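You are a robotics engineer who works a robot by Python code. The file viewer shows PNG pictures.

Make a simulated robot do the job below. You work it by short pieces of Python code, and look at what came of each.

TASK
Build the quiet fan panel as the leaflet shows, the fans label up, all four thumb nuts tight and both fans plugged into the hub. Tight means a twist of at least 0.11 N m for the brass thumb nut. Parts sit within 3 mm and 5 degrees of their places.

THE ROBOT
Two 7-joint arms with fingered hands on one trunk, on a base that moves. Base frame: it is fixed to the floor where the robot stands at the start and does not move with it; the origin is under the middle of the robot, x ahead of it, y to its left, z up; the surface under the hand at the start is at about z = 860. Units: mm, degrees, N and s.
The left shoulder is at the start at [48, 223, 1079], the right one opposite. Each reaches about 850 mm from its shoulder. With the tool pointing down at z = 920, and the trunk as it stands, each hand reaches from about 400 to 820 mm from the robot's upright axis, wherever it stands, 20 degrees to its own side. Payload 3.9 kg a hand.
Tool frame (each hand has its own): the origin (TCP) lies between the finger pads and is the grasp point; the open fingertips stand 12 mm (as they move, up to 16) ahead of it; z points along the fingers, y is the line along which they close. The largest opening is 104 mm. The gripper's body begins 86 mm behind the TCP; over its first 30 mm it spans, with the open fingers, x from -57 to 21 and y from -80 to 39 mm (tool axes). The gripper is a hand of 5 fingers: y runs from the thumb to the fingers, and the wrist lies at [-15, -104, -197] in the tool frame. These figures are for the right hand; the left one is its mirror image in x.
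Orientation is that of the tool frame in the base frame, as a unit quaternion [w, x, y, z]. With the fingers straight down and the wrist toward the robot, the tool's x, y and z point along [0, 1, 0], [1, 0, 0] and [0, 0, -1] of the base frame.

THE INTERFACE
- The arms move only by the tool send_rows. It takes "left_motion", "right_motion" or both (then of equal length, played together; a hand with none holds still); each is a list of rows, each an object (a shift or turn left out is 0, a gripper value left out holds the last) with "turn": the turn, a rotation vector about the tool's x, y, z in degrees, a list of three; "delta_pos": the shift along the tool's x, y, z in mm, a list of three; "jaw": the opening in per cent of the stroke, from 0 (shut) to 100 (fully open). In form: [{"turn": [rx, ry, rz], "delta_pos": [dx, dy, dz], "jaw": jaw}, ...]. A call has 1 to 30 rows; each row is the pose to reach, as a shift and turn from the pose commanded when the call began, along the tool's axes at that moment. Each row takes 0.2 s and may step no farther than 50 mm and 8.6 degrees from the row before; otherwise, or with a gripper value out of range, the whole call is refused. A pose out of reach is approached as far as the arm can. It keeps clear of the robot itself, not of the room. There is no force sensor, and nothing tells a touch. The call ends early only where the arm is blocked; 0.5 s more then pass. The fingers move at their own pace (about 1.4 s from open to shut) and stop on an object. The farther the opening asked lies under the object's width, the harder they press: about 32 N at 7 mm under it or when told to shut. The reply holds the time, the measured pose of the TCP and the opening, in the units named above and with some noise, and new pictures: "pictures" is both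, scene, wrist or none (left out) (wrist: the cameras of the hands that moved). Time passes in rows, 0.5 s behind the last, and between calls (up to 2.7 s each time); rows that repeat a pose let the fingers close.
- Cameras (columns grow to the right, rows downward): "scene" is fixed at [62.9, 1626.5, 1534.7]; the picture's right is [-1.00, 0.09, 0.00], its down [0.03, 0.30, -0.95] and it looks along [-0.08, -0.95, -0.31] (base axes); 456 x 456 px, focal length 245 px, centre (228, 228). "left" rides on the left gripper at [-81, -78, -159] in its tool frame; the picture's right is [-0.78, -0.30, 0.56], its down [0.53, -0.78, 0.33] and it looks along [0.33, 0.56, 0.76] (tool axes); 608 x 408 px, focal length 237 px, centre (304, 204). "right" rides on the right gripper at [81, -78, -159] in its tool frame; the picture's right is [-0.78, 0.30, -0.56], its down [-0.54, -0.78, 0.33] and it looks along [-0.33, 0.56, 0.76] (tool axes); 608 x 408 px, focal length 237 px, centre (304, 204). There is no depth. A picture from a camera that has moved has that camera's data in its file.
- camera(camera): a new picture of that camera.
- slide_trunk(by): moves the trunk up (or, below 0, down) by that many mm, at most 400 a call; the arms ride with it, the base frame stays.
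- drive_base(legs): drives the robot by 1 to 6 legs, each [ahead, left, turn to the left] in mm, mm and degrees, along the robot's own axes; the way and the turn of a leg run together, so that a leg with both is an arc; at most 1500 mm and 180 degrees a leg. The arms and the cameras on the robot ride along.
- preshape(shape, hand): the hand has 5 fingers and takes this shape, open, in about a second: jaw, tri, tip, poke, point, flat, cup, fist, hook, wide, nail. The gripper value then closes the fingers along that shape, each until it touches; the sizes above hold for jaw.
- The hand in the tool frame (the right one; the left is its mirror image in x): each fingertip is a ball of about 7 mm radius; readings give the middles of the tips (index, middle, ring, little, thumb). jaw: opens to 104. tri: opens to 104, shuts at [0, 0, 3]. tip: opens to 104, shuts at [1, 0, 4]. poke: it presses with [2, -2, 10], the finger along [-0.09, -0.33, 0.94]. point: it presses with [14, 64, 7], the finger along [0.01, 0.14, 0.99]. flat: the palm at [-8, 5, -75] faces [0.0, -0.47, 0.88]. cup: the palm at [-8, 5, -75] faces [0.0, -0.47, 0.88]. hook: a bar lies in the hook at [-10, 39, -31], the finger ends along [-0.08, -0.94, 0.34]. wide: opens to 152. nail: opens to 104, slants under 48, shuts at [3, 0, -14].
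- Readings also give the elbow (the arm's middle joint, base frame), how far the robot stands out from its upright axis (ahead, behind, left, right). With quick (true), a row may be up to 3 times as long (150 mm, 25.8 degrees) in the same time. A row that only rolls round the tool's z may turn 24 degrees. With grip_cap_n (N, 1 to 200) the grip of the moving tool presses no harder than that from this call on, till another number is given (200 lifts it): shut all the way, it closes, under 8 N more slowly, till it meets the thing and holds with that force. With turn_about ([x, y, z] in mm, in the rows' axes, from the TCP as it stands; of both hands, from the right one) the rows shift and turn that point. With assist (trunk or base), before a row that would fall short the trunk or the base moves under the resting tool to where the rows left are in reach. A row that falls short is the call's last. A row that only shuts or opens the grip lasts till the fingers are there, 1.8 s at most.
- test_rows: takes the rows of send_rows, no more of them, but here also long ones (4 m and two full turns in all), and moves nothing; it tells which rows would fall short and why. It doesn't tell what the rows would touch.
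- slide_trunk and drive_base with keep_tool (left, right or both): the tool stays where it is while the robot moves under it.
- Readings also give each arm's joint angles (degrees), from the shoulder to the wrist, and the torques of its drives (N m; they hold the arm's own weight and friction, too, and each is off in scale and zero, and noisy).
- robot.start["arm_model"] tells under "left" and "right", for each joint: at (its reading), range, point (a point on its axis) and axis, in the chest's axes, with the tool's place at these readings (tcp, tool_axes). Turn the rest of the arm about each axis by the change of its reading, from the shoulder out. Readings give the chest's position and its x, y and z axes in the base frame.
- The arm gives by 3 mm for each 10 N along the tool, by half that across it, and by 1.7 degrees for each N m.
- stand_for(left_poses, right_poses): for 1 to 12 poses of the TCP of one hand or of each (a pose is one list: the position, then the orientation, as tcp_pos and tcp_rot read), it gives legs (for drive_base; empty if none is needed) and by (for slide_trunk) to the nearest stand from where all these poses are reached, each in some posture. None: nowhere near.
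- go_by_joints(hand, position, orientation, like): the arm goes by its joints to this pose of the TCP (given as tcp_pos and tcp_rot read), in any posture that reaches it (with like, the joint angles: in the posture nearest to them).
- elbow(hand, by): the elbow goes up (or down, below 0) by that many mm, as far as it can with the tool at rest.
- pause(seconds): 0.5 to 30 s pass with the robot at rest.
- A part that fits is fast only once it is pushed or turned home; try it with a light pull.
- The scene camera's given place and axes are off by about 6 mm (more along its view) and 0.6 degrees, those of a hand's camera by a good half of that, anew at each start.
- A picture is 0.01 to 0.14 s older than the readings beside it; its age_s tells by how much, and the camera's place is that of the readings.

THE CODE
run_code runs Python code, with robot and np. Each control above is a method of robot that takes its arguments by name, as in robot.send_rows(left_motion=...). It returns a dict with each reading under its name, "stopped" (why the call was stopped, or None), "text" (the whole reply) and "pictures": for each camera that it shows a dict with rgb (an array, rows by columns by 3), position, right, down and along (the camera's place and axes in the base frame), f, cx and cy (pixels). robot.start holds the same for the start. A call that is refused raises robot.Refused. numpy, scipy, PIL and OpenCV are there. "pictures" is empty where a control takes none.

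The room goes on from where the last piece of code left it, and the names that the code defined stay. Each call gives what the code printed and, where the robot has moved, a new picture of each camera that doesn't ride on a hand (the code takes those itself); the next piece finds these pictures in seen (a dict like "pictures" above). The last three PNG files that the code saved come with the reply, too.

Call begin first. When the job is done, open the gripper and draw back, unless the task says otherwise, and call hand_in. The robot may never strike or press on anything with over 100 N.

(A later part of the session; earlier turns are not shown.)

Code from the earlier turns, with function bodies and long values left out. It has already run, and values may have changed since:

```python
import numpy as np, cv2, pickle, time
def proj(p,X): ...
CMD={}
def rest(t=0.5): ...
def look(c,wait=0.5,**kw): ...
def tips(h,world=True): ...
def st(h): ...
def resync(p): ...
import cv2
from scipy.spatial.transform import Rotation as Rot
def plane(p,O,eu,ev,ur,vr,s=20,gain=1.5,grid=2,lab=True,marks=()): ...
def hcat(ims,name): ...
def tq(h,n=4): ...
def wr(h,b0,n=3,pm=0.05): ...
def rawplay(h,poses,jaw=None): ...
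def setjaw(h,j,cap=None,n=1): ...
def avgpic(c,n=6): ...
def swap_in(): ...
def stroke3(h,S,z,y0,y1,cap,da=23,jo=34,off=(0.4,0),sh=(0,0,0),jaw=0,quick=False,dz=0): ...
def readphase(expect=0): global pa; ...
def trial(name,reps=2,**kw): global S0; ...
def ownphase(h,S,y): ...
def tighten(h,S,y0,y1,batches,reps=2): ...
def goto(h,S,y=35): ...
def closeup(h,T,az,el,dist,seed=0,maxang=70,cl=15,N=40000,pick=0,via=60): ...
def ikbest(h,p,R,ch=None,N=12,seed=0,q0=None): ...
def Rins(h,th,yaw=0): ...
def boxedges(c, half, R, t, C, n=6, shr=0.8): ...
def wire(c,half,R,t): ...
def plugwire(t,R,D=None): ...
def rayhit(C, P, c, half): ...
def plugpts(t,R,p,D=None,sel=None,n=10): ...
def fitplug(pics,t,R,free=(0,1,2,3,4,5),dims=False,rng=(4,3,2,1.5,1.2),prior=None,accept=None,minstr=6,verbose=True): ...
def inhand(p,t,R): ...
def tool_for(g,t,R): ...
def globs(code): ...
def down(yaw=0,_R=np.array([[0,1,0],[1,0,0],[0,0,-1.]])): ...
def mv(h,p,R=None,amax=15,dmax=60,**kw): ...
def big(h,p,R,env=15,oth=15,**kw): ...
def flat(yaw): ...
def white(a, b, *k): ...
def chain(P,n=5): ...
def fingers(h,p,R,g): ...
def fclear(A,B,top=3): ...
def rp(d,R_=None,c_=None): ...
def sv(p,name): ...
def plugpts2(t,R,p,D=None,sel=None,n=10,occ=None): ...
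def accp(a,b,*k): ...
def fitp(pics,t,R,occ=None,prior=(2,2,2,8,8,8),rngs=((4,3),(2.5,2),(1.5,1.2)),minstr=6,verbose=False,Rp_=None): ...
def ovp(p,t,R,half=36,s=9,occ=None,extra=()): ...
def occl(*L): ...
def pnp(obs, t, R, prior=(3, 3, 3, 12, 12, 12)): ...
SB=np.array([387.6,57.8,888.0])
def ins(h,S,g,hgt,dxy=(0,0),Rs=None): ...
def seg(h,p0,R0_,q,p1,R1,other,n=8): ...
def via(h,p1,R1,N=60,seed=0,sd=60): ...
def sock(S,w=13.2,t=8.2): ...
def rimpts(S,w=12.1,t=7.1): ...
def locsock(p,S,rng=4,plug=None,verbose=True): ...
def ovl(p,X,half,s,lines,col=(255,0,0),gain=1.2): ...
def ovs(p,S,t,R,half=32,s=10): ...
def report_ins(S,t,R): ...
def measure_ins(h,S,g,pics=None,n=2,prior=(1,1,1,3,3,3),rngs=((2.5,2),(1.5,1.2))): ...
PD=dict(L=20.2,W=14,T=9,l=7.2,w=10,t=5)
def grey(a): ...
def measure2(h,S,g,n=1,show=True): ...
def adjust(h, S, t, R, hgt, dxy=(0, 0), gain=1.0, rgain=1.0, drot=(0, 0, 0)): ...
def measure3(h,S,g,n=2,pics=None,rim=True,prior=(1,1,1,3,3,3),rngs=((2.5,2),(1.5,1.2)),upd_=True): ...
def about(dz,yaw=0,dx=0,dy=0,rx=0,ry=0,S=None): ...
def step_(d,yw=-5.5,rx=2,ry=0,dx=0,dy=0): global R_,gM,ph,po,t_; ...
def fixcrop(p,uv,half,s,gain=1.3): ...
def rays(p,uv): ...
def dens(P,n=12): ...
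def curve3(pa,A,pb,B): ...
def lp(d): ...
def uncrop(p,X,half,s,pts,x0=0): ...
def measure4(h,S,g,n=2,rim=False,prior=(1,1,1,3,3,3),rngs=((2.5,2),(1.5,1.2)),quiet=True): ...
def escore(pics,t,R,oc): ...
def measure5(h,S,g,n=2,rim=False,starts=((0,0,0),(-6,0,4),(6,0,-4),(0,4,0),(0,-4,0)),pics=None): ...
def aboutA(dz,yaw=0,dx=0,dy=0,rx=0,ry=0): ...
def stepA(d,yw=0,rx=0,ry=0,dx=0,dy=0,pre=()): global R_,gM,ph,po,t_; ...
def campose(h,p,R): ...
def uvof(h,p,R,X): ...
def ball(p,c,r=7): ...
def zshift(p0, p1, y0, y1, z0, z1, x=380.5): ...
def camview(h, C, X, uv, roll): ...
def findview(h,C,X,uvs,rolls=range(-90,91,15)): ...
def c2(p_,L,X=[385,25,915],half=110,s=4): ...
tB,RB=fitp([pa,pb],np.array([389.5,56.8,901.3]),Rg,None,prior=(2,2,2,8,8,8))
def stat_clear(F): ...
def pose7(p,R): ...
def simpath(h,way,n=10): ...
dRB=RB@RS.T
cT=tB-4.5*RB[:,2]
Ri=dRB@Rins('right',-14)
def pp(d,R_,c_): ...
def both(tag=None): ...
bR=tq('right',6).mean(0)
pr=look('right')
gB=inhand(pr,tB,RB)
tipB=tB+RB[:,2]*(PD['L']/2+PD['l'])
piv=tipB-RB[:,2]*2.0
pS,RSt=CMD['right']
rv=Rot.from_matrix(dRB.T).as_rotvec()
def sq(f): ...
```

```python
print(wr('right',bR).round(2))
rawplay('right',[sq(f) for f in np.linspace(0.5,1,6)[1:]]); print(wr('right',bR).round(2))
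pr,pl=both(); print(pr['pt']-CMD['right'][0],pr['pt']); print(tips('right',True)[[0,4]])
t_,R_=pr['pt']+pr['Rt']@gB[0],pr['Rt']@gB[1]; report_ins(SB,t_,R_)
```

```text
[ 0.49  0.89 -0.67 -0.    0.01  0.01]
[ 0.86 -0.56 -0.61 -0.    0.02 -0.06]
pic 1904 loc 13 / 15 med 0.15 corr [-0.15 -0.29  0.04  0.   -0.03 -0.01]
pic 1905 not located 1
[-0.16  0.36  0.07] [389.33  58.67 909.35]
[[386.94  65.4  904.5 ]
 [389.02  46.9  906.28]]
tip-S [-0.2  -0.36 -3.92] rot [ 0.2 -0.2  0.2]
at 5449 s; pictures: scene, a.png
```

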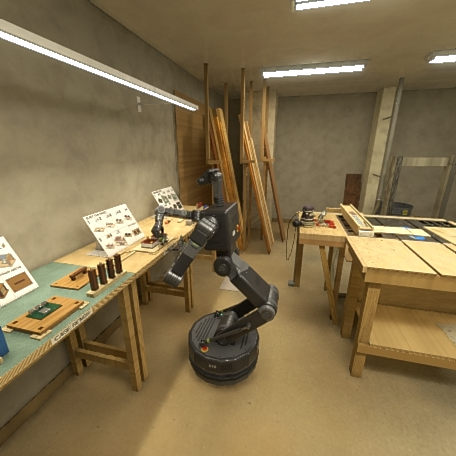

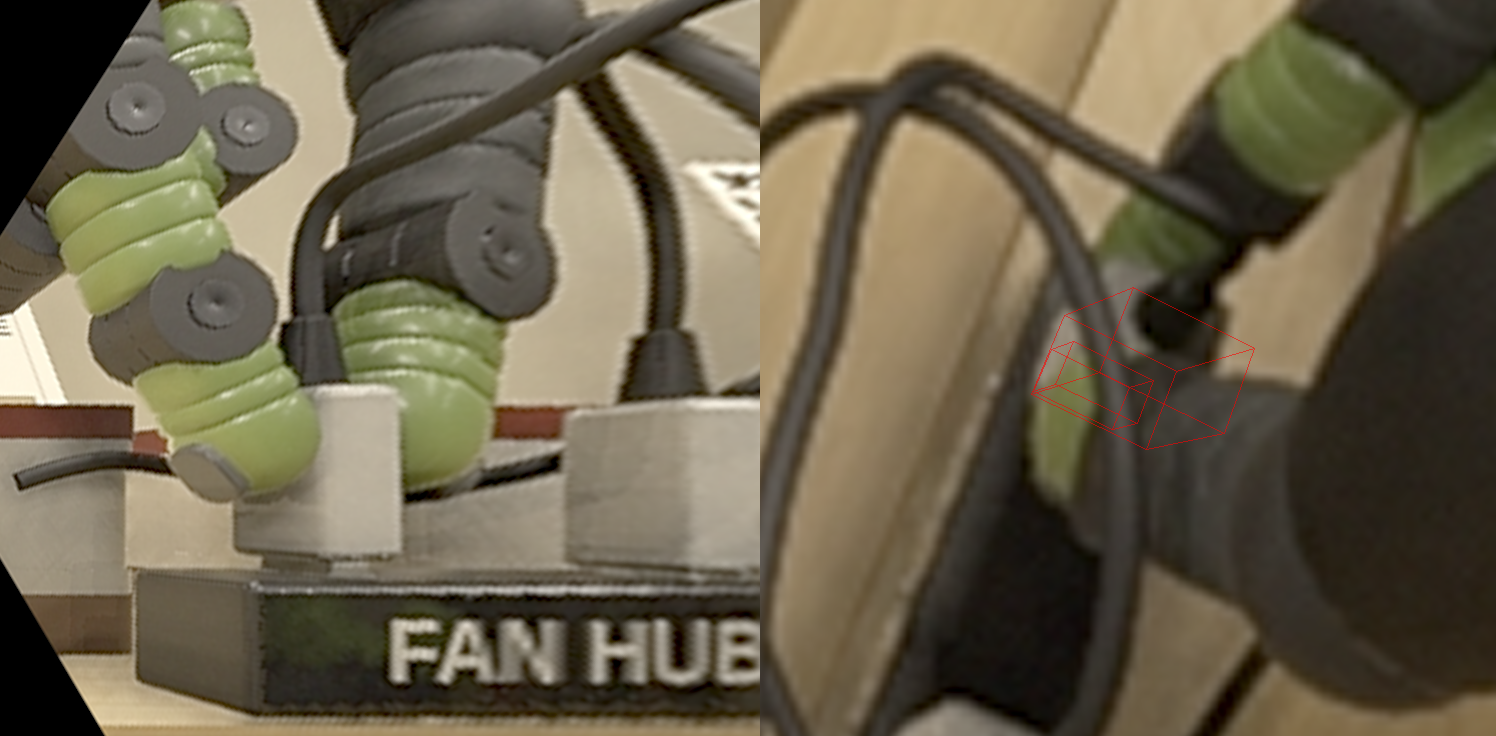

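```python
def lev(pl,s=20):
    return plane(pl,[380.6,57.8,0],[0,-1,0],[0,0,1],(-22,22),(880,920),s=s,grid=0,gain=1.6)
def prof(pl,x,ys,zs):
    Y,Z=np.meshgrid(ys,zs); X=np.stack([np.full_like(Y,x),Y,Z],-1); uv=proj(pl,X.reshape(-1,3)).reshape(len(zs),len(ys),2)
    g=cv2.remap(pl['rgb'].astype(np.float32).mean(2),(uv[...,0]-0.5).astype(np.float32),(uv[...,1]-0.5).astype(np.float32),cv2.INTER_CUBIC); return g.mean(1)
pl=avgpic('left',3)
I=lev(pl); I.save('a.png')
zs=np.arange(884,916,0.25)
print(np.c_[zs,prof(pl,380.6,np.arange(55,60,0.5),zs)].round(1)[::2].T)
ovl(pl,[387.6,57.8,897],45,9,plugwire(t_,R_)+sock(SB,12.1,7.1)+wire(np.array([387.5,36,880.2]),np.array([10,38,7.8]),np.eye(3),np.zeros(3)),gain=1.5).save('b.png')
```

```text
[[884.  884.5 885.  885.5 886.  886.5 887.  887.5 888.  888.5 889.  889.5 890.  890.5 891.  891.5 892.  892.5 893.  893.5 894.  894.5 895.  895.5 896.  896.5
  897.  897.5 898.  898.5 899.  899.5 900.  900.5 901.  901.5 902.  902.5 903.  903.5 904.  904.5 905.  905.5 906.  906.5 907.  907.5 908.  908.5 909.  909.5
  910.  910.5 911.  911.5 912.  912.5 913.  913.5 914.  914.5 915.  915.5]
 [ 15.8  15.8  16.   16.5  15.6   6.7  38.7  87.   29.9  34.9  68.6  70.5  75.6  80.6  38.8  68.1 116.7 117.9 119.4 122.7 124.4 126.7 128.2 129.5 130.7 131.7
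  132.7 133.3 133.9 133.7 132.9 133.1 133.7 134.1 134.4 134.6 134.  134.1 135.1 135.5 136.4 136.1 135.9 135.3 135.9 136.4 137.2 137.9 137.7 137.5 136.1 131.3
  134.1 180.5 200.9 100.2  55.   80.9  53.6  39.7  52.2  55.9  64.3  80.1]]
at 5451 s; pictures: scene, a.png, b.png
```

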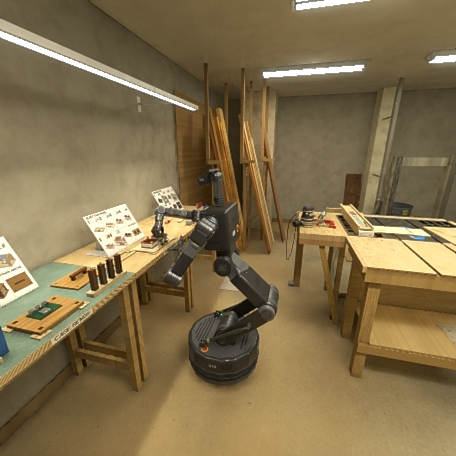

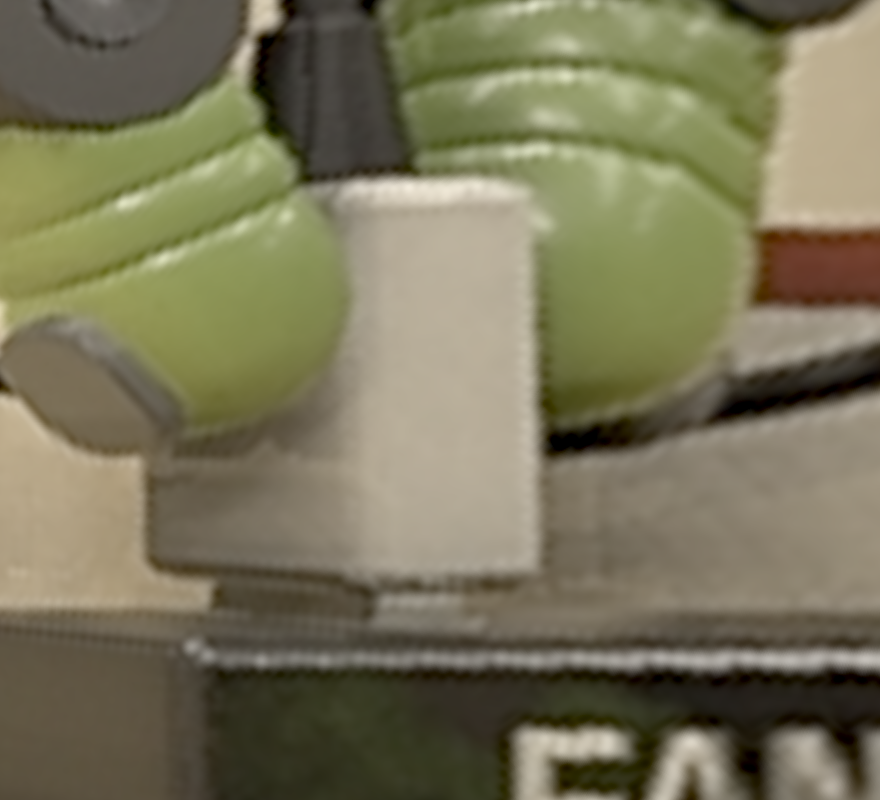

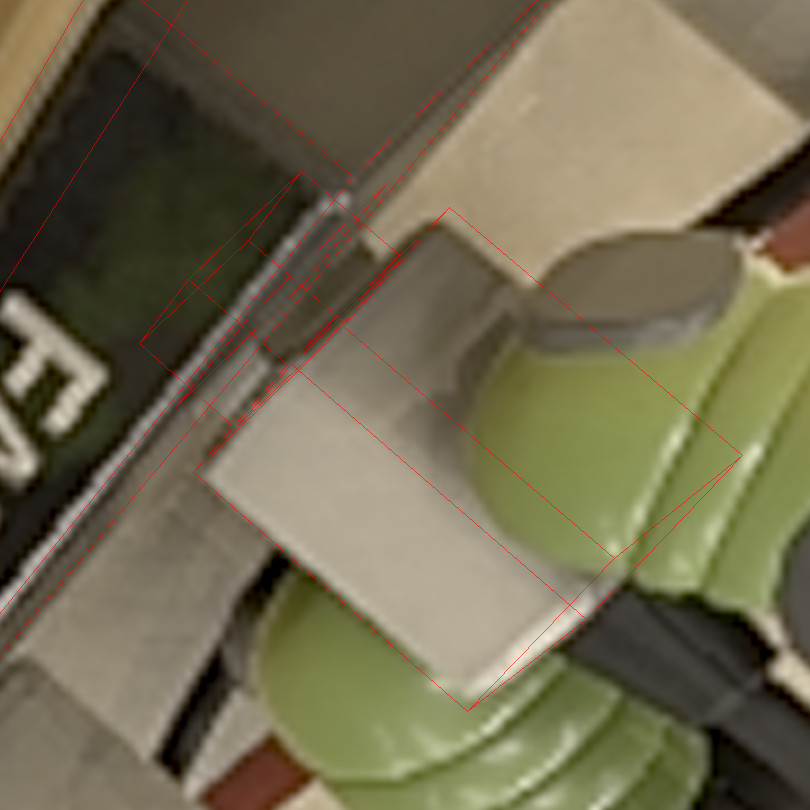

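```python
def depth(n=2):
    p=avgpic('left',n); zs=np.arange(884,915,0.05); g=prof(p,380.6,np.arange(55,59,0.4),zs)
    def pk(lo,hi):
        m=(zs>lo)&(zs<hi); z=zs[m]; v=g[m]; i=v.argmax(); w=np.clip(v-0.5*(v.max()+np.median(v)),0,None)*(np.abs(z-z[i])<1); return (w*z).sum()/w.sum()
    zh=pk(886,888.4); zt=pk(906.5,913.5)
    return zt-zh,zh,p
d0,zh0,pl=depth(); print(d0,zh0)
setjaw('right',0,cap=15,n=3); rest(0.5); print(tips('right',False)[[0,4]].ravel())
pS2,RS2=CMD['right']
def goz(dz,dx=0,dy=0,n=1):
    rawplay('right',[(pS2+np.array([dx,dy,dz]),RS2)]*n); F=wr('right',bR); d,zh,p=depth(); 
    print('dz %.1f dx %.1f dy %.1f'%(dz,dx,dy),'F',F[:3].round(1),'top-hub %.2f'%d,'hub %.2f'%zh,tips('right',False)[[0,4]].ravel()); return F,d,p
for dz in (0,-0.7,-1.4,-2.1,-2.8,-3.5,-4.2):
    F,d,pl=goz(dz)
    if abs(F[2])>8: break
lev(pl).save('a.png')
```

```text
23.432181759037917 887.4172756864403
[  2.    7.6   4.5   0.2 -11.8   3. ]
dz 0.0 dx 0.0 dy 0.0 F [ 0.6 -0.5  0.9] top-hub 23.35 hub 887.45 [  2.    7.6   4.5   0.2 -11.8   3. ]
dz -0.7 dx 0.0 dy 0.0 F [ 0.4 -0.5 -0.1] top-hub 23.34 hub 887.41 [  2.    7.6   4.5   0.2 -11.8   3. ]
dz -1.4 dx 0.0 dy 0.0 F [ 0.2 -0.3 -0.1] top-hub 23.33 hub 887.41 [  2.    7.6   4.5   0.2 -11.8   3. ]
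dz -2.1 dx 0.0 dy 0.0 F [ 0.4  0.2 -2.6] top-hub 23.24 hub 887.16 [  1.6   7.7   4.8   0.2 -11.8   3. ]
dz -2.8 dx 0.0 dy 0.0 F [ 0.9 -0.6 -4.9] top-hub 23.10 hub 887.09 [  3.3   7.7   4.6   1.5 -11.1   3. ]
dz -3.5 dx 0.0 dy 0.0 F [ 0.4 -0.2 -4.9] top-hub 22.82 hub 887.08 [  3.3   7.7   4.6   1.5 -11.1   3. ]
dz -4.2 dx 0.0 dy 0.0 F [ 0.7  0.1 -5.3] top-hub 22.76 hub 887.05 [  3.3   7.7   4.6   2.5 -10.6   3.4]
at 5473 s; pictures: scene, a.png
```

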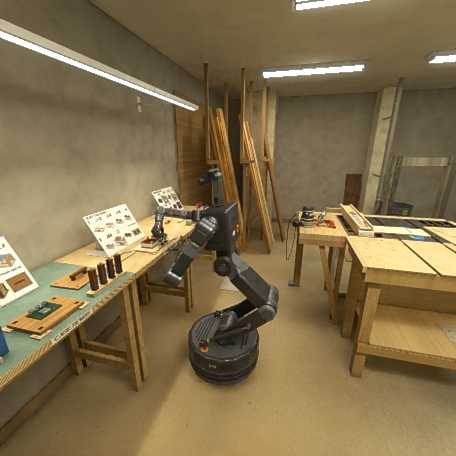

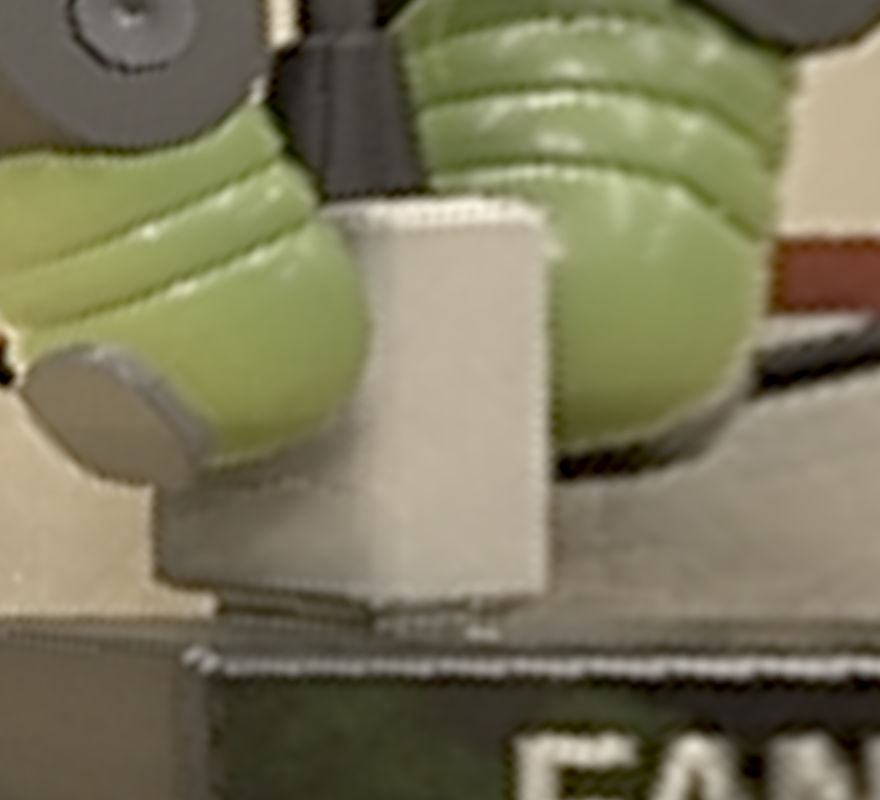

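```python
ims=[]
for dz,dx in ((-4.2,1.0),(-5.0,1.5),(-5.8,1.8),(-6.6,2.0),(-7.4,2.0)):
    F,d,pl=goz(dz,dx); ims.append(lev(pl,10))
    if abs(F[2])>10: break
hcat(ims[::2]+[ims[-1]],'a.png')
```

```text
dz -4.2 dx 1.0 dy 0.0 F [ 1.1 -0.6 -6. ] top-hub 22.49 hub 886.77 [  3.3   7.7   4.6   2.5 -10.6   3.4]
dz -5.0 dx 1.5 dy 0.0 F [ 1.2  0.6 -6.5] top-hub 22.15 hub 886.76 [  3.3   7.7   4.6   2.5 -10.6   3.4]
dz -5.8 dx 1.8 dy 0.0 F [ 1.5  0.7 -6.4] top-hub 21.73 hub 886.84 [  1.3   6.6   4.    2.5 -10.6   3.4]
dz -6.6 dx 2.0 dy 0.0 F [ 1.4  1.2 -8.8] top-hub 21.48 hub 886.84 [  3.    7.1   3.6   2.2 -12.1   2.8]
dz -7.4 dx 2.0 dy 0.0 F [ 1.4  0.5 -8.7] top-hub 21.41 hub 886.79 [  3.    7.1   3.6   2.2 -12.1   2.8]
at 5488 s; pictures: scene, a.png
```

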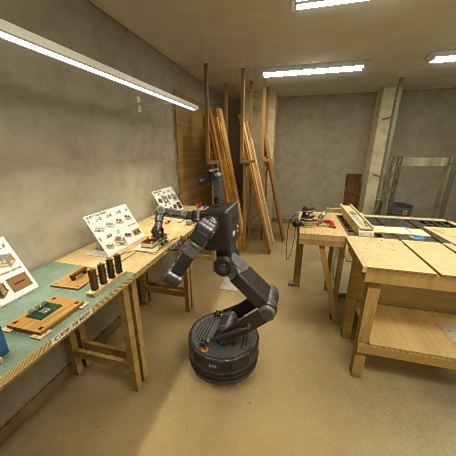

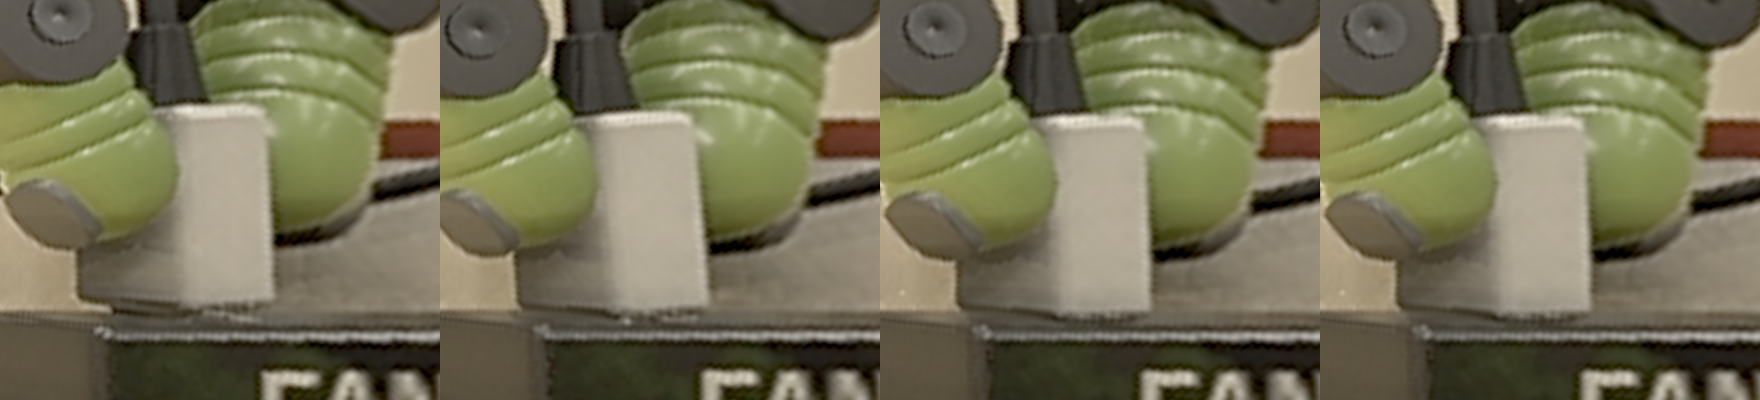

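```python
ims=[]
for dz,dx,dy in ((-7.4,1.2,-0.5),(-8.2,1.2,-0.8),(-8.2,0.4,-0.8),(-8.8,1.2,-1.5),(-8.8,1.2,0.3),(-8.8,1.2,-0.6)):
    F,d,pl=goz(dz,dx,dy); ims.append(lev(pl,10))
    if abs(F[2])>13: break
hcat([ims[0],ims[2],ims[3],ims[-1]] if len(ims)>3 else ims,'a.png')
plane(pl,[380.6,36,0],[0,-1,0],[0,0,1],(-45,45),(875,925),s=16,grid=0,gain=1.6).save('b.png')
```

```text
dz -7.4 dx 1.2 dy -0.5 F [ 1.5 -0.1 -8.9] top-hub 21.36 hub 886.79 [  3.    7.1   3.6   2.2 -12.1   2.8]
dz -8.2 dx 1.2 dy -0.8 F [  1.4  -0.2 -10.7] top-hub 21.37 hub 886.35 [  2.2   6.6   4.2   1.  -11.7   2.8]
dz -8.2 dx 0.4 dy -0.8 F [  0.2  -0.8 -11. ] top-hub 21.33 hub 886.40 [  2.2   6.6   4.2   1.  -11.7   2.8]
dz -8.8 dx 1.2 dy -1.5 F [  1.2  -1.7 -10.5] top-hub 21.39 hub 886.39 [  2.2   6.6   4.2   1.  -11.6   3. ]
dz -8.8 dx 1.2 dy 0.3 F [  1.2   0.6 -11. ] top-hub 21.35 hub 886.43 [  2.2   6.6   4.2   0.9 -12.6   3.3]
dz -8.8 dx 1.2 dy -0.6 F [  1.3   0.1 -11.1] top-hub 21.37 hub 886.40 [  2.2   6.6   4.2   0.7 -11.3   3.7]
at 5506 s; pictures: scene, a.png, b.png
```

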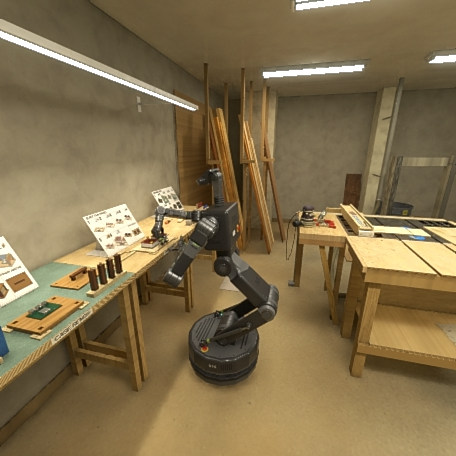

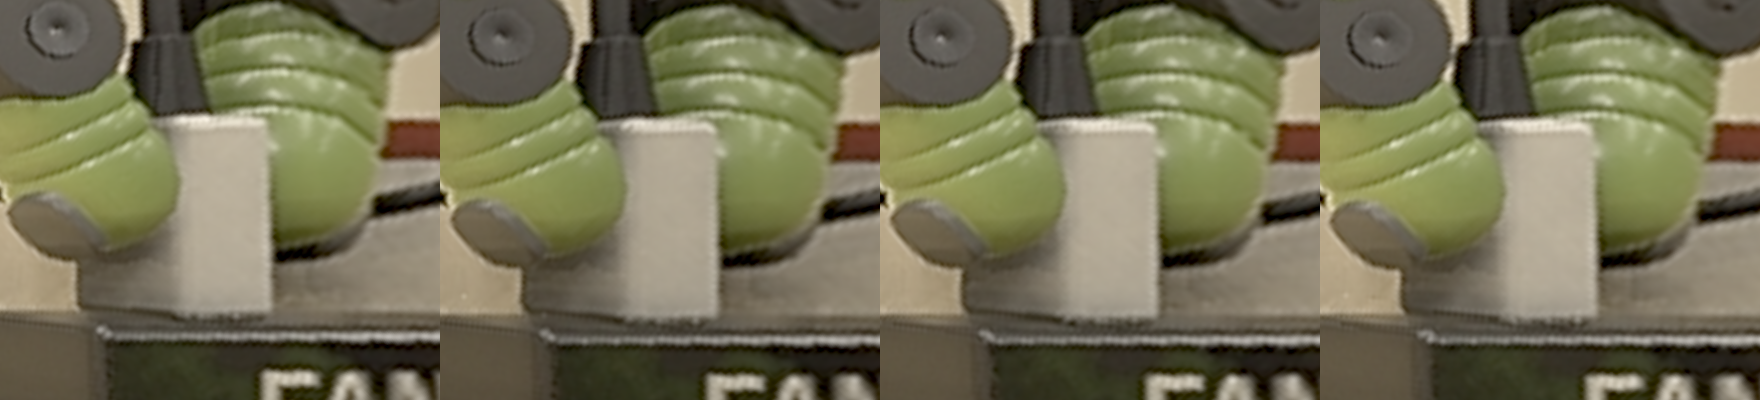

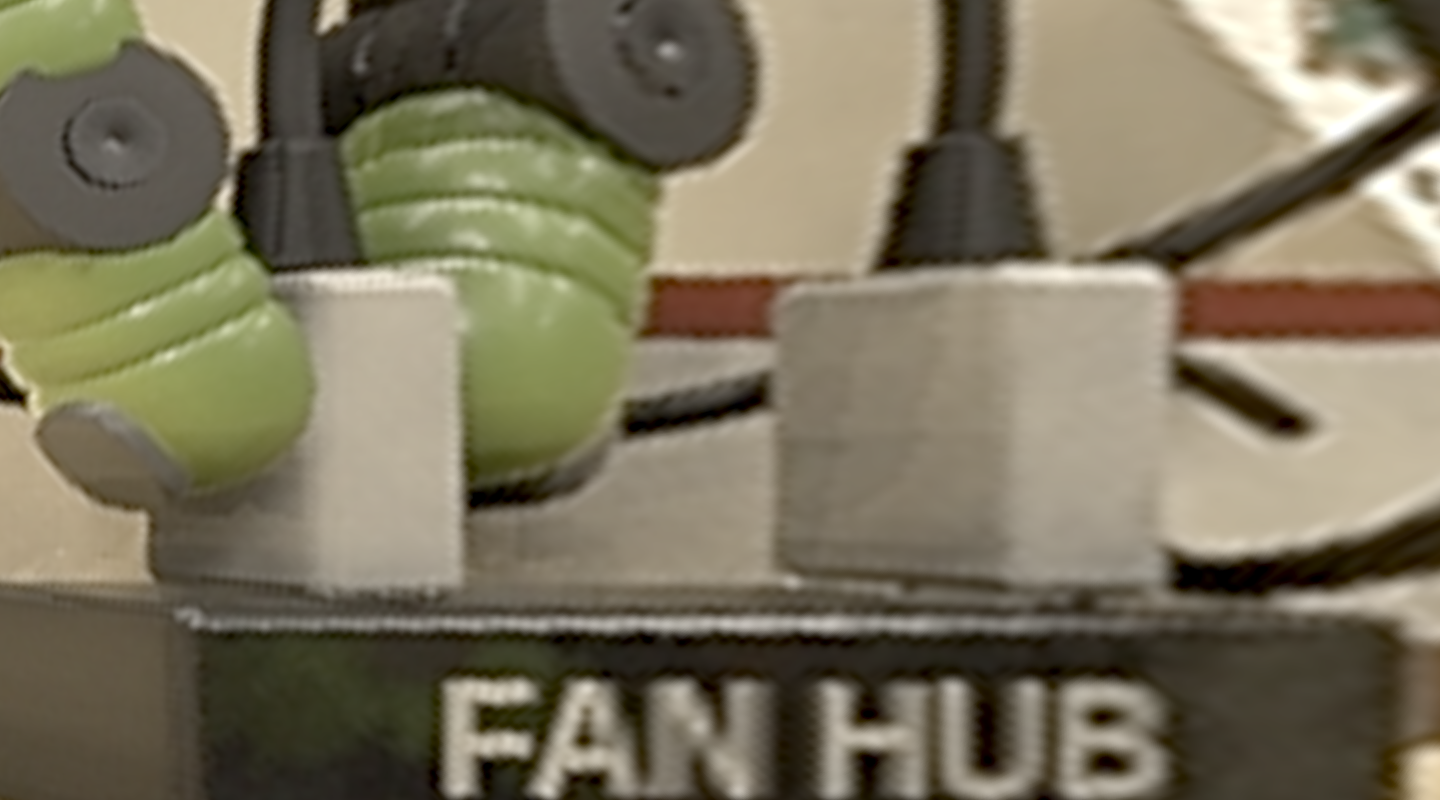

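```python
for dz,dx,dy in ((-7,1.0,-0.6),(-5,0.6,-0.6),(-3.5,0.3,-0.5),(-2.5,0,-0.4),(-1.7,0,-0.4),(-1.0,-0.3,-0.4),(-0.3,-0.3,-0.4),(0.4,-0.3,-0.4)):
    F,d,pl=goz(dz,dx,dy)
    if F[2]>2.6 or d>22.2: break
plane(pl,[380.6,36,0],[0,-1,0],[0,0,1],(-45,45),(875,925),s=16,grid=0,gain=1.6).save('b.png')
```

```text
dz -7.0 dx 1.0 dy -0.6 F [ 1.3 -0.3 -9.6] top-hub 21.35 hub 886.29 [  2.2   6.6   4.2   0.7 -11.3   3.7]
dz -5.0 dx 0.6 dy -0.6 F [ 0.8 -1.3 -5.4] top-hub 21.44 hub 887.05 [  2.2   6.6   4.2   0.4 -10.5   2.4]
dz -3.5 dx 0.3 dy -0.5 F [-1.5 -1.8 -1.9] top-hub 21.50 hub 887.10 [  2.2   8.3   5.5   0.4 -10.5   2.4]
dz -2.5 dx 0.0 dy -0.4 F [-1.3 -0.8 -1. ] top-hub 21.52 hub 887.05 [  2.2   8.3   5.5   0.9 -10.8   2.8]
dz -1.7 dx 0.0 dy -0.4 F [-0.4 -1.6  1.4] top-hub 21.57 hub 887.13 [  2.2   8.3   5.5   0.9 -10.8   2.8]
dz -1.0 dx -0.3 dy -0.4 F [-0.  -0.4  2.2] top-hub 21.60 hub 887.14 [  2.2   8.3   5.5   0.  -10.6   3.4]
dz -0.3 dx -0.3 dy -0.4 F [-0.4  0.3  3.8] top-hub 22.14 hub 888.38 [  2.2   8.3   5.5   0.8 -11.1   2.8]
at 5527 s; pictures: scene, b.png
```

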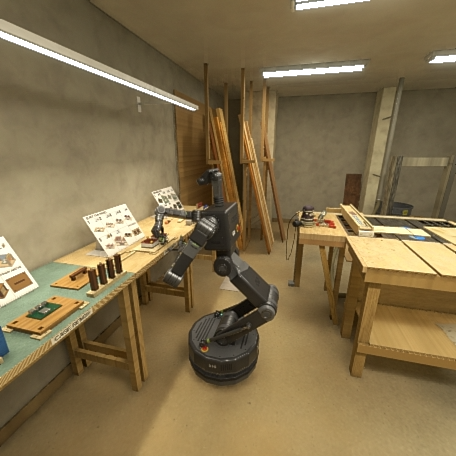

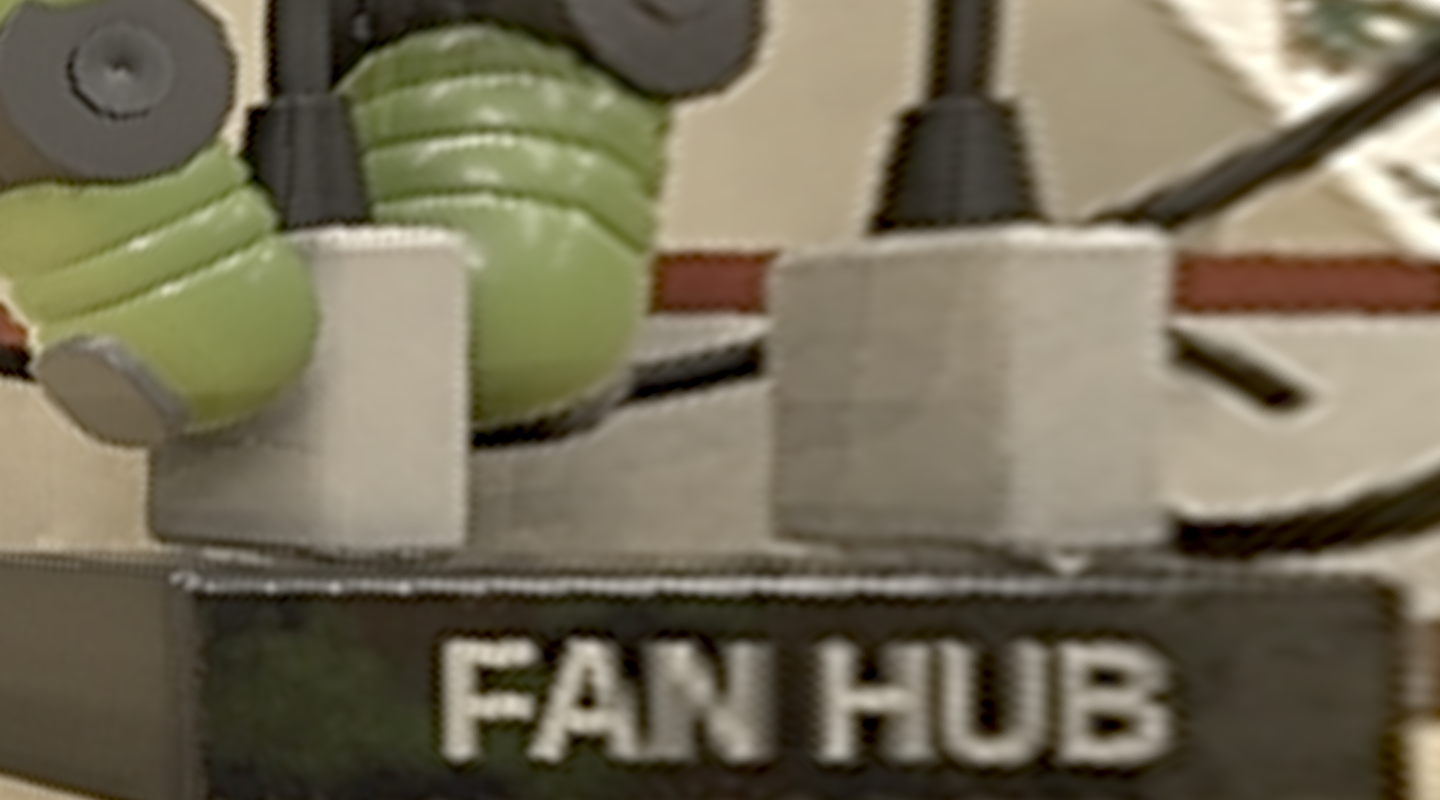

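```python
for dz,dx,dy in ((-1.2,-0.3,-0.4),(-2.5,0,-0.4),(-4.5,0.4,-0.5),(-6.5,0.8,-0.6),(-8.2,1.0,-0.6),(-9.2,1.0,-0.6)):
    F,d,pl=goz(dz,dx,dy)
    if F[2]<-10.5: break
I1=plane(pl,[380.6,36,0],[0,-1,0],[0,0,1],(-45,45),(875,925),s=10,grid=0,gain=1.6)
for dz,dx,dy in ((-6,0.8,-0.5),(-4,0.6,-0.3),(-2.8,0.6,-0.1)):
    F,d,pl=goz(dz,dx,dy)
hcat([I1,plane(pl,[380.6,36,0],[0,-1,0],[0,0,1],(-45,45),(875,925),s=10,grid=0,gain=1.6)],'b.png')
```

```text
dz -1.2 dx -0.3 dy -0.4 F [-0.3 -0.2  3.3] top-hub 21.95 hub 888.05 [  2.2   8.3   5.5   0.8 -11.1   2.8]
dz -2.5 dx 0.0 dy -0.4 F [ 0.6 -2.2 -0.1] top-hub 22.09 hub 886.98 [  2.2   8.3   5.5  -0.2 -10.8   2.6]
dz -4.5 dx 0.4 dy -0.5 F [ 1.7 -2.7 -2.4] top-hub 22.30 hub 887.02 [  2.2   8.3   5.5   0.6 -11.5   3.3]
dz -6.5 dx 0.8 dy -0.6 F [ 2.  -1.8 -6. ] top-hub 22.25 hub 887.04 [  2.2   8.3   5.5   0.6 -11.5   3.3]
dz -8.2 dx 1.0 dy -0.6 F [ 2.2 -1.4 -7.7] top-hub 21.91 hub 886.98 [  2.2   8.3   5.5   0.6 -11.5   3.3]
dz -9.2 dx 1.0 dy -0.6 F [ 3.5 -1.  -9.5] top-hub 21.73 hub 886.73 [  2.2   8.3   5.5   0.6 -11.5   3.3]
dz -6.0 dx 0.8 dy -0.5 F [ 2.3 -1.7 -5.2] top-hub 21.64 hub 886.74 [  2.2   8.3   5.5   0.  -11.4   2.9]
dz -4.0 dx 0.6 dy -0.3 F [ 2.4 -2.4 -1.6] top-hub 21.76 hub 886.24 [  2.2   8.3   5.5   0.  -11.4   2.9]
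dz -2.8 dx 0.6 dy -0.1 F [ 3.3 -2.2  0.1] top-hub 21.70 hub 886.25 [  2.2   8.3   5.5   0.  -11.4   2.9]
at 5554 s; pictures: scene, b.png
```

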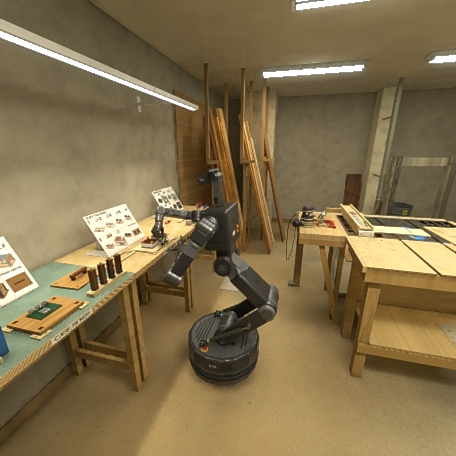

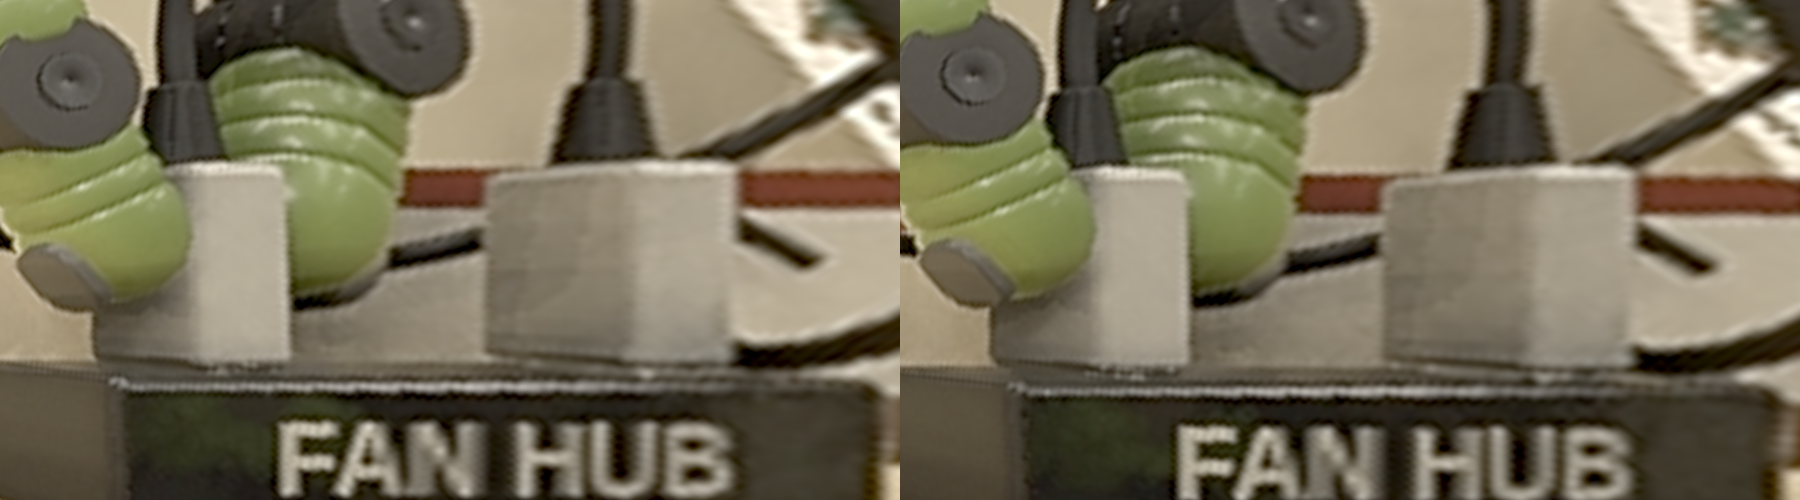

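```python
def depth(n=2):
    p=avgpic('left',n); zs=np.arange(884,915,0.05); g=prof(p,380.6,np.arange(55,59,0.4),zs)
    def pk(lo,hi):
        m=(zs>lo)&(zs<hi); z=zs[m]; v=g[m]; i=v.argmax(); w=np.clip(v-0.5*(v.max()+np.median(v)),0,None)*(np.abs(z-z[i])<1); return (w*z).sum()/w.sum()
    zh=pk(885.0,888.0); zt=pk(906,913.5)
    return zt-zh,zh,p
F,d,pl=goz(-3.0,-0.8,0.9)
setjaw('right',0,cap=21,n=3); rest(0.5)
dxy=np.array([-0.8,0.9]); ims=[]
for dz in (-3.2,-5,-6.5,-8,-9,-10,-11,-12):
    F,d,pl=goz(dz,*dxy); ims.append(lev(pl,10))
    dxy=dxy-np.clip(0.4*(F[:2]-[0.5,-0.2]),-0.7,0.7)
    if F[2]<-14 or np.abs(F[:2]).max()>4: break
hcat([ims[0],ims[len(ims)//2],ims[-2],ims[-1]],'a.png'); dzl=dz
```

```text
dz -3.0 dx -0.8 dy 0.9 F [ 0.1  0.2 -1. ] top-hub 21.62 hub 886.31 [  2.2   8.3   5.5   0.  -11.4   2.9]
dz -3.2 dx -0.8 dy 0.9 F [ 0.1  0.5 -2.9] top-hub 21.65 hub 886.26 [  1.2   6.8   4.2   0.  -11.4   2.9]
dz -5.0 dx -0.7 dy 0.6 F [ 0.1  0.8 -4.9] top-hub 21.64 hub 886.22 [  1.2   6.8   4.2   0.  -11.4   2.9]
dz -6.5 dx -0.5 dy 0.2 F [ 0.6  0.2 -6.8] top-hub 21.63 hub 886.19 [  0.8   8.2   3.6  -0.5 -10.7   2.2]
dz -8.0 dx -0.6 dy 0.1 F [  1.    0.3 -10.2] top-hub 21.55 hub 886.15 [  1.2   7.    3.6  -0.5 -10.7   2.2]
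dz -9.0 dx -0.8 dy -0.1 F [ -0.7  -0.1 -10.5] top-hub 21.52 hub 886.16 [  1.    8.3   3.6  -0.5 -10.7   2.2]
dz -10.0 dx -0.3 dy -0.2 F [  2.3   0.7 -13.9] top-hub 21.33 hub 886.11 [  0.3   7.8   3.5  -0.5 -10.7   2.2]
dz -11.0 dx -1.0 dy -0.5 F [  0.    0.2 -14. ] top-hub 21.33 hub 886.17 [  0.3   7.8   3.5  -0.5 -10.7   2.2]
at 5580 s; pictures: scene, a.png
```

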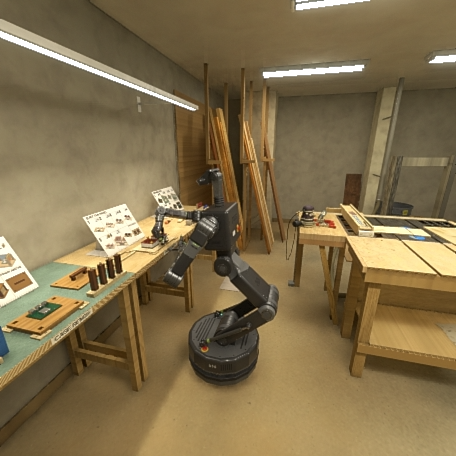

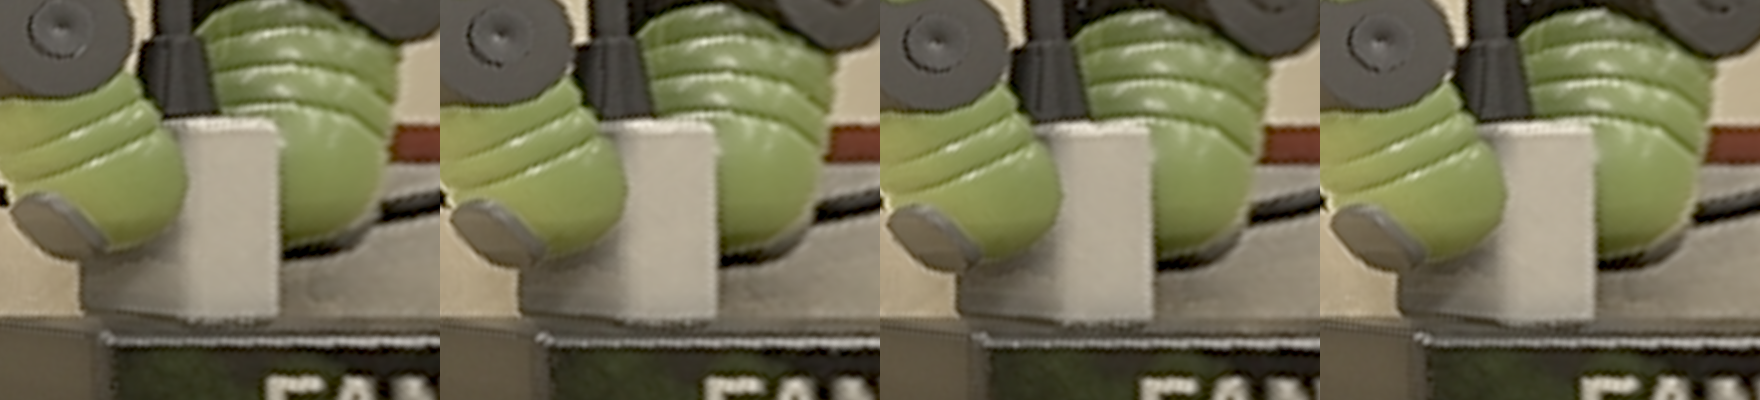

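```python
ims=[]; dxy=np.array([-1.0,-0.7])
for dz in (-12,-13,-14,-15,-16,-17,-18):
    F,d,pl=goz(dz,*dxy); ims.append(lev(pl,10)); dzl=dz
    dxy=dxy-np.clip(0.3*(F[:2]-[0.3,-0.4]),-0.5,0.5)
    T_=tips('right',False)[[0,4]]
    if F[2]<-21.5 or np.abs(F[:2]).max()>4 or np.abs(T_[:,0]).max()>4.5 or d<21.0: break
hcat([ims[0],ims[len(ims)//2],ims[-1]],'a.png')
plane(pl,[380.6,36,0],[0,-1,0],[0,0,1],(-45,45),(875,925),s=16,grid=0,gain=1.6).save('b.png')
```

```text
dz -12.0 dx -1.0 dy -0.7 F [ -0.8   0.5 -16.1] top-hub 21.30 hub 886.05 [  0.3   7.8   3.5  -0.5 -10.7   2.2]
dz -13.0 dx -0.7 dy -1.0 F [  0.8  -0.3 -17.2] top-hub 21.30 hub 886.03 [  1.5   7.9   4.4   0.3 -11.    3.5]
dz -14.0 dx -0.8 dy -1.0 F [ -0.2  -0.5 -19.4] top-hub 21.31 hub 886.05 [  1.5   7.9   4.4   0.3 -11.    3.5]
dz -15.0 dx -0.7 dy -1.0 F [  0.8   1.4 -21.2] top-hub 21.26 hub 886.02 [  0.7   6.9   3.9   0.3 -11.    3.5]
dz -16.0 dx -0.8 dy -1.5 F [  0.   -0.1 -22.5] top-hub 21.24 hub 886.00 [  0.8   7.9   4.2   0.3 -11.    3.5]
at 5595 s; pictures: scene, a.png, b.png
```

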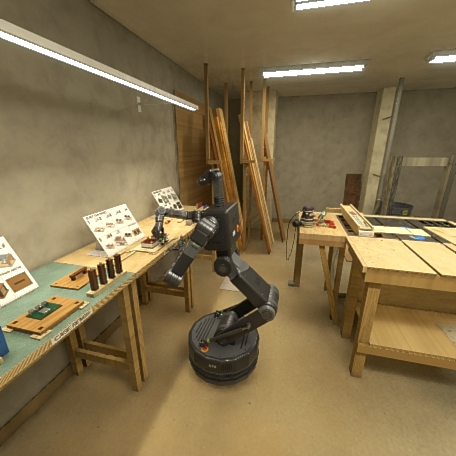

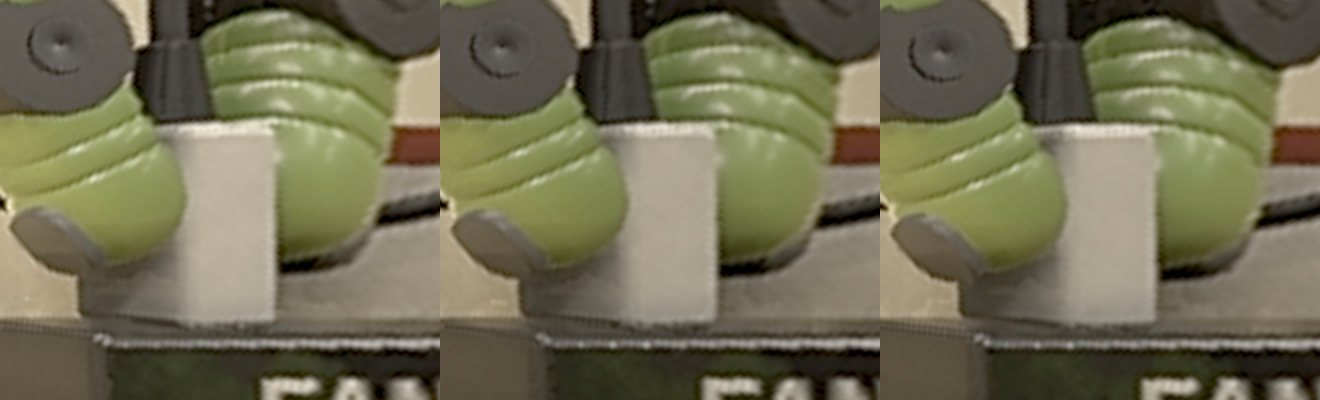

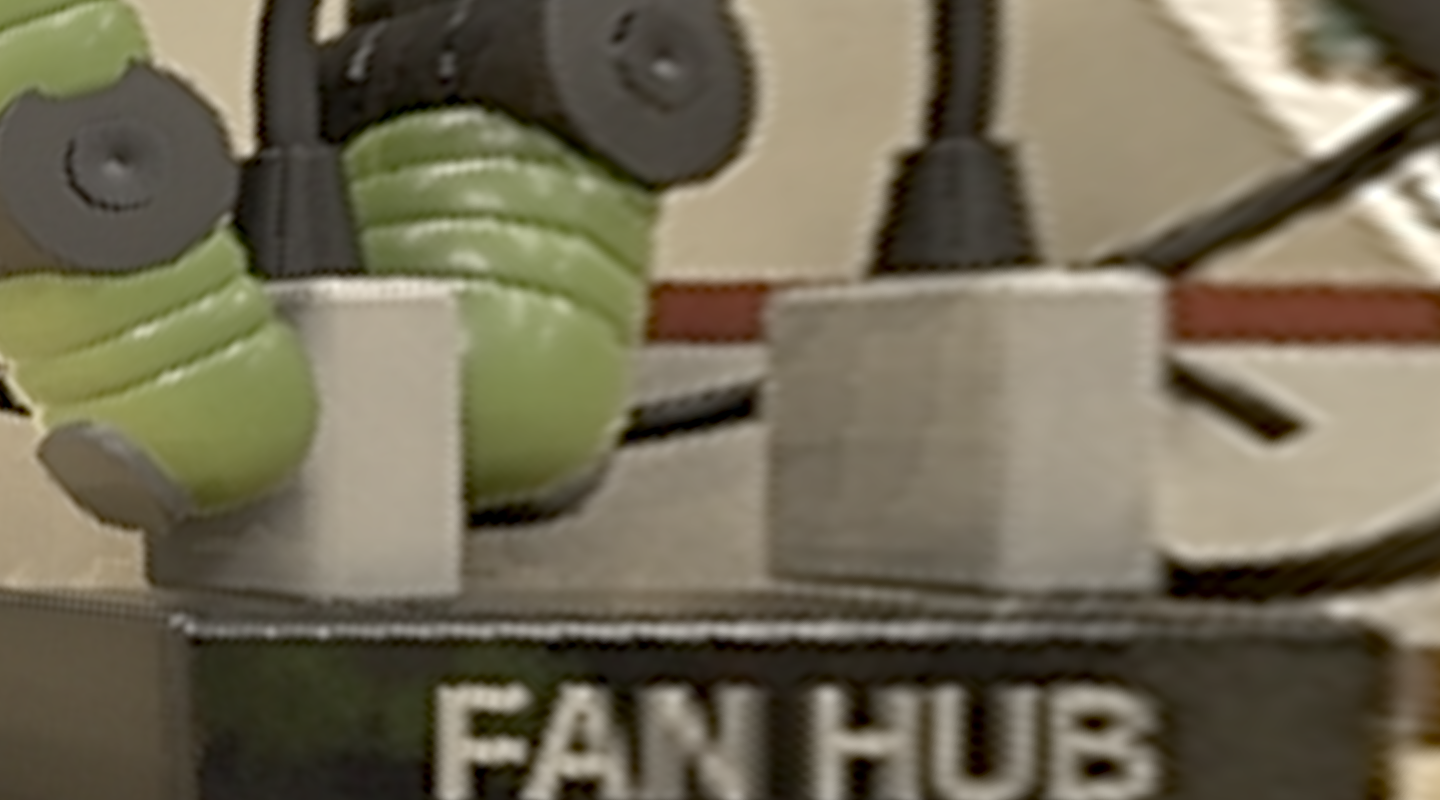

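```python
for dz in (-13,-10,-8,-6.5,-5.5,-4.8,-4.2,-3.6,-3.0):
    F,d,pl=goz(dz,*dxy); dzl=dz
    dxy=dxy-np.clip(0.4*(F[:2]-[0.3,-0.2]),-0.7,0.7)
    if F[2]>-3: break
setjaw('right',0,cap=8,n=3); print(wr('right',bR).round(1),depth()[:2])
setjaw('right',18,n=3); rest(0.5); print(wr('right',bR).round(1),tips('right',False)[[0,4]].ravel())
d,zh,pl=depth(4); print(d,zh)
plane(pl,[380.6,36,0],[0,-1,0],[0,0,1],(-45,45),(875,925),s=16,grid=0,gain=1.6).save('b.png')
```

```text
dz -13.0 dx -0.7 dy -1.6 F [  1.1  -0.3 -18. ] top-hub 21.22 hub 885.97 [  0.8   7.9   4.2   0.3 -11.    3.5]
dz -10.0 dx -1.1 dy -1.5 F [ -0.2  -1.4 -12.9] top-hub 21.31 hub 886.71 [ 0.8  7.9  4.2 -0.1 -9.6  4.2]
dz -8.0 dx -0.9 dy -1.1 F [ 0.4 -0.8 -9. ] top-hub 21.27 hub 886.67 [  0.8   7.9   4.2   0.2 -11.1   2.7]
dz -6.5 dx -0.9 dy -0.8 F [ 0.5 -1.  -7.1] top-hub 21.36 hub 886.62 [  1.4   7.6   4.6   0.2 -11.1   2.7]
dz -5.5 dx -1.0 dy -0.5 F [ 0.5 -0.9 -5.5] top-hub 21.33 hub 886.65 [  1.4   7.6   4.6   0.2 -11.1   2.7]
dz -4.8 dx -1.1 dy -0.2 F [-0.2  0.3 -3.9] top-hub 21.40 hub 886.65 [  1.4   7.6   4.6   0.2 -11.1   2.7]
dz -4.2 dx -0.9 dy -0.4 F [-0.1 -0.3 -3.9] top-hub 21.40 hub 886.67 [  1.4   7.6   4.6   0.2 -11.1   2.7]
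dz -3.6 dx -0.8 dy -0.4 F [ 0.  -1.7 -1.7] top-hub 21.41 hub 886.70 [  1.4   7.6   4.6   0.2 -11.1   2.7]
[ 0.1 -1.5 -1.9 -0.   0.  -0.1] (np.float64(21.40422324883025), np.float64(886.6668083688437))
[ 0.7 -0.1 -0.5 -0.  -0.  -0. ] [ -0.1  17.8   4.8  -0.2 -17.    2.7]
21.475942171076895 886.7175044530823
at 5627 s; pictures: scene, b.png
```

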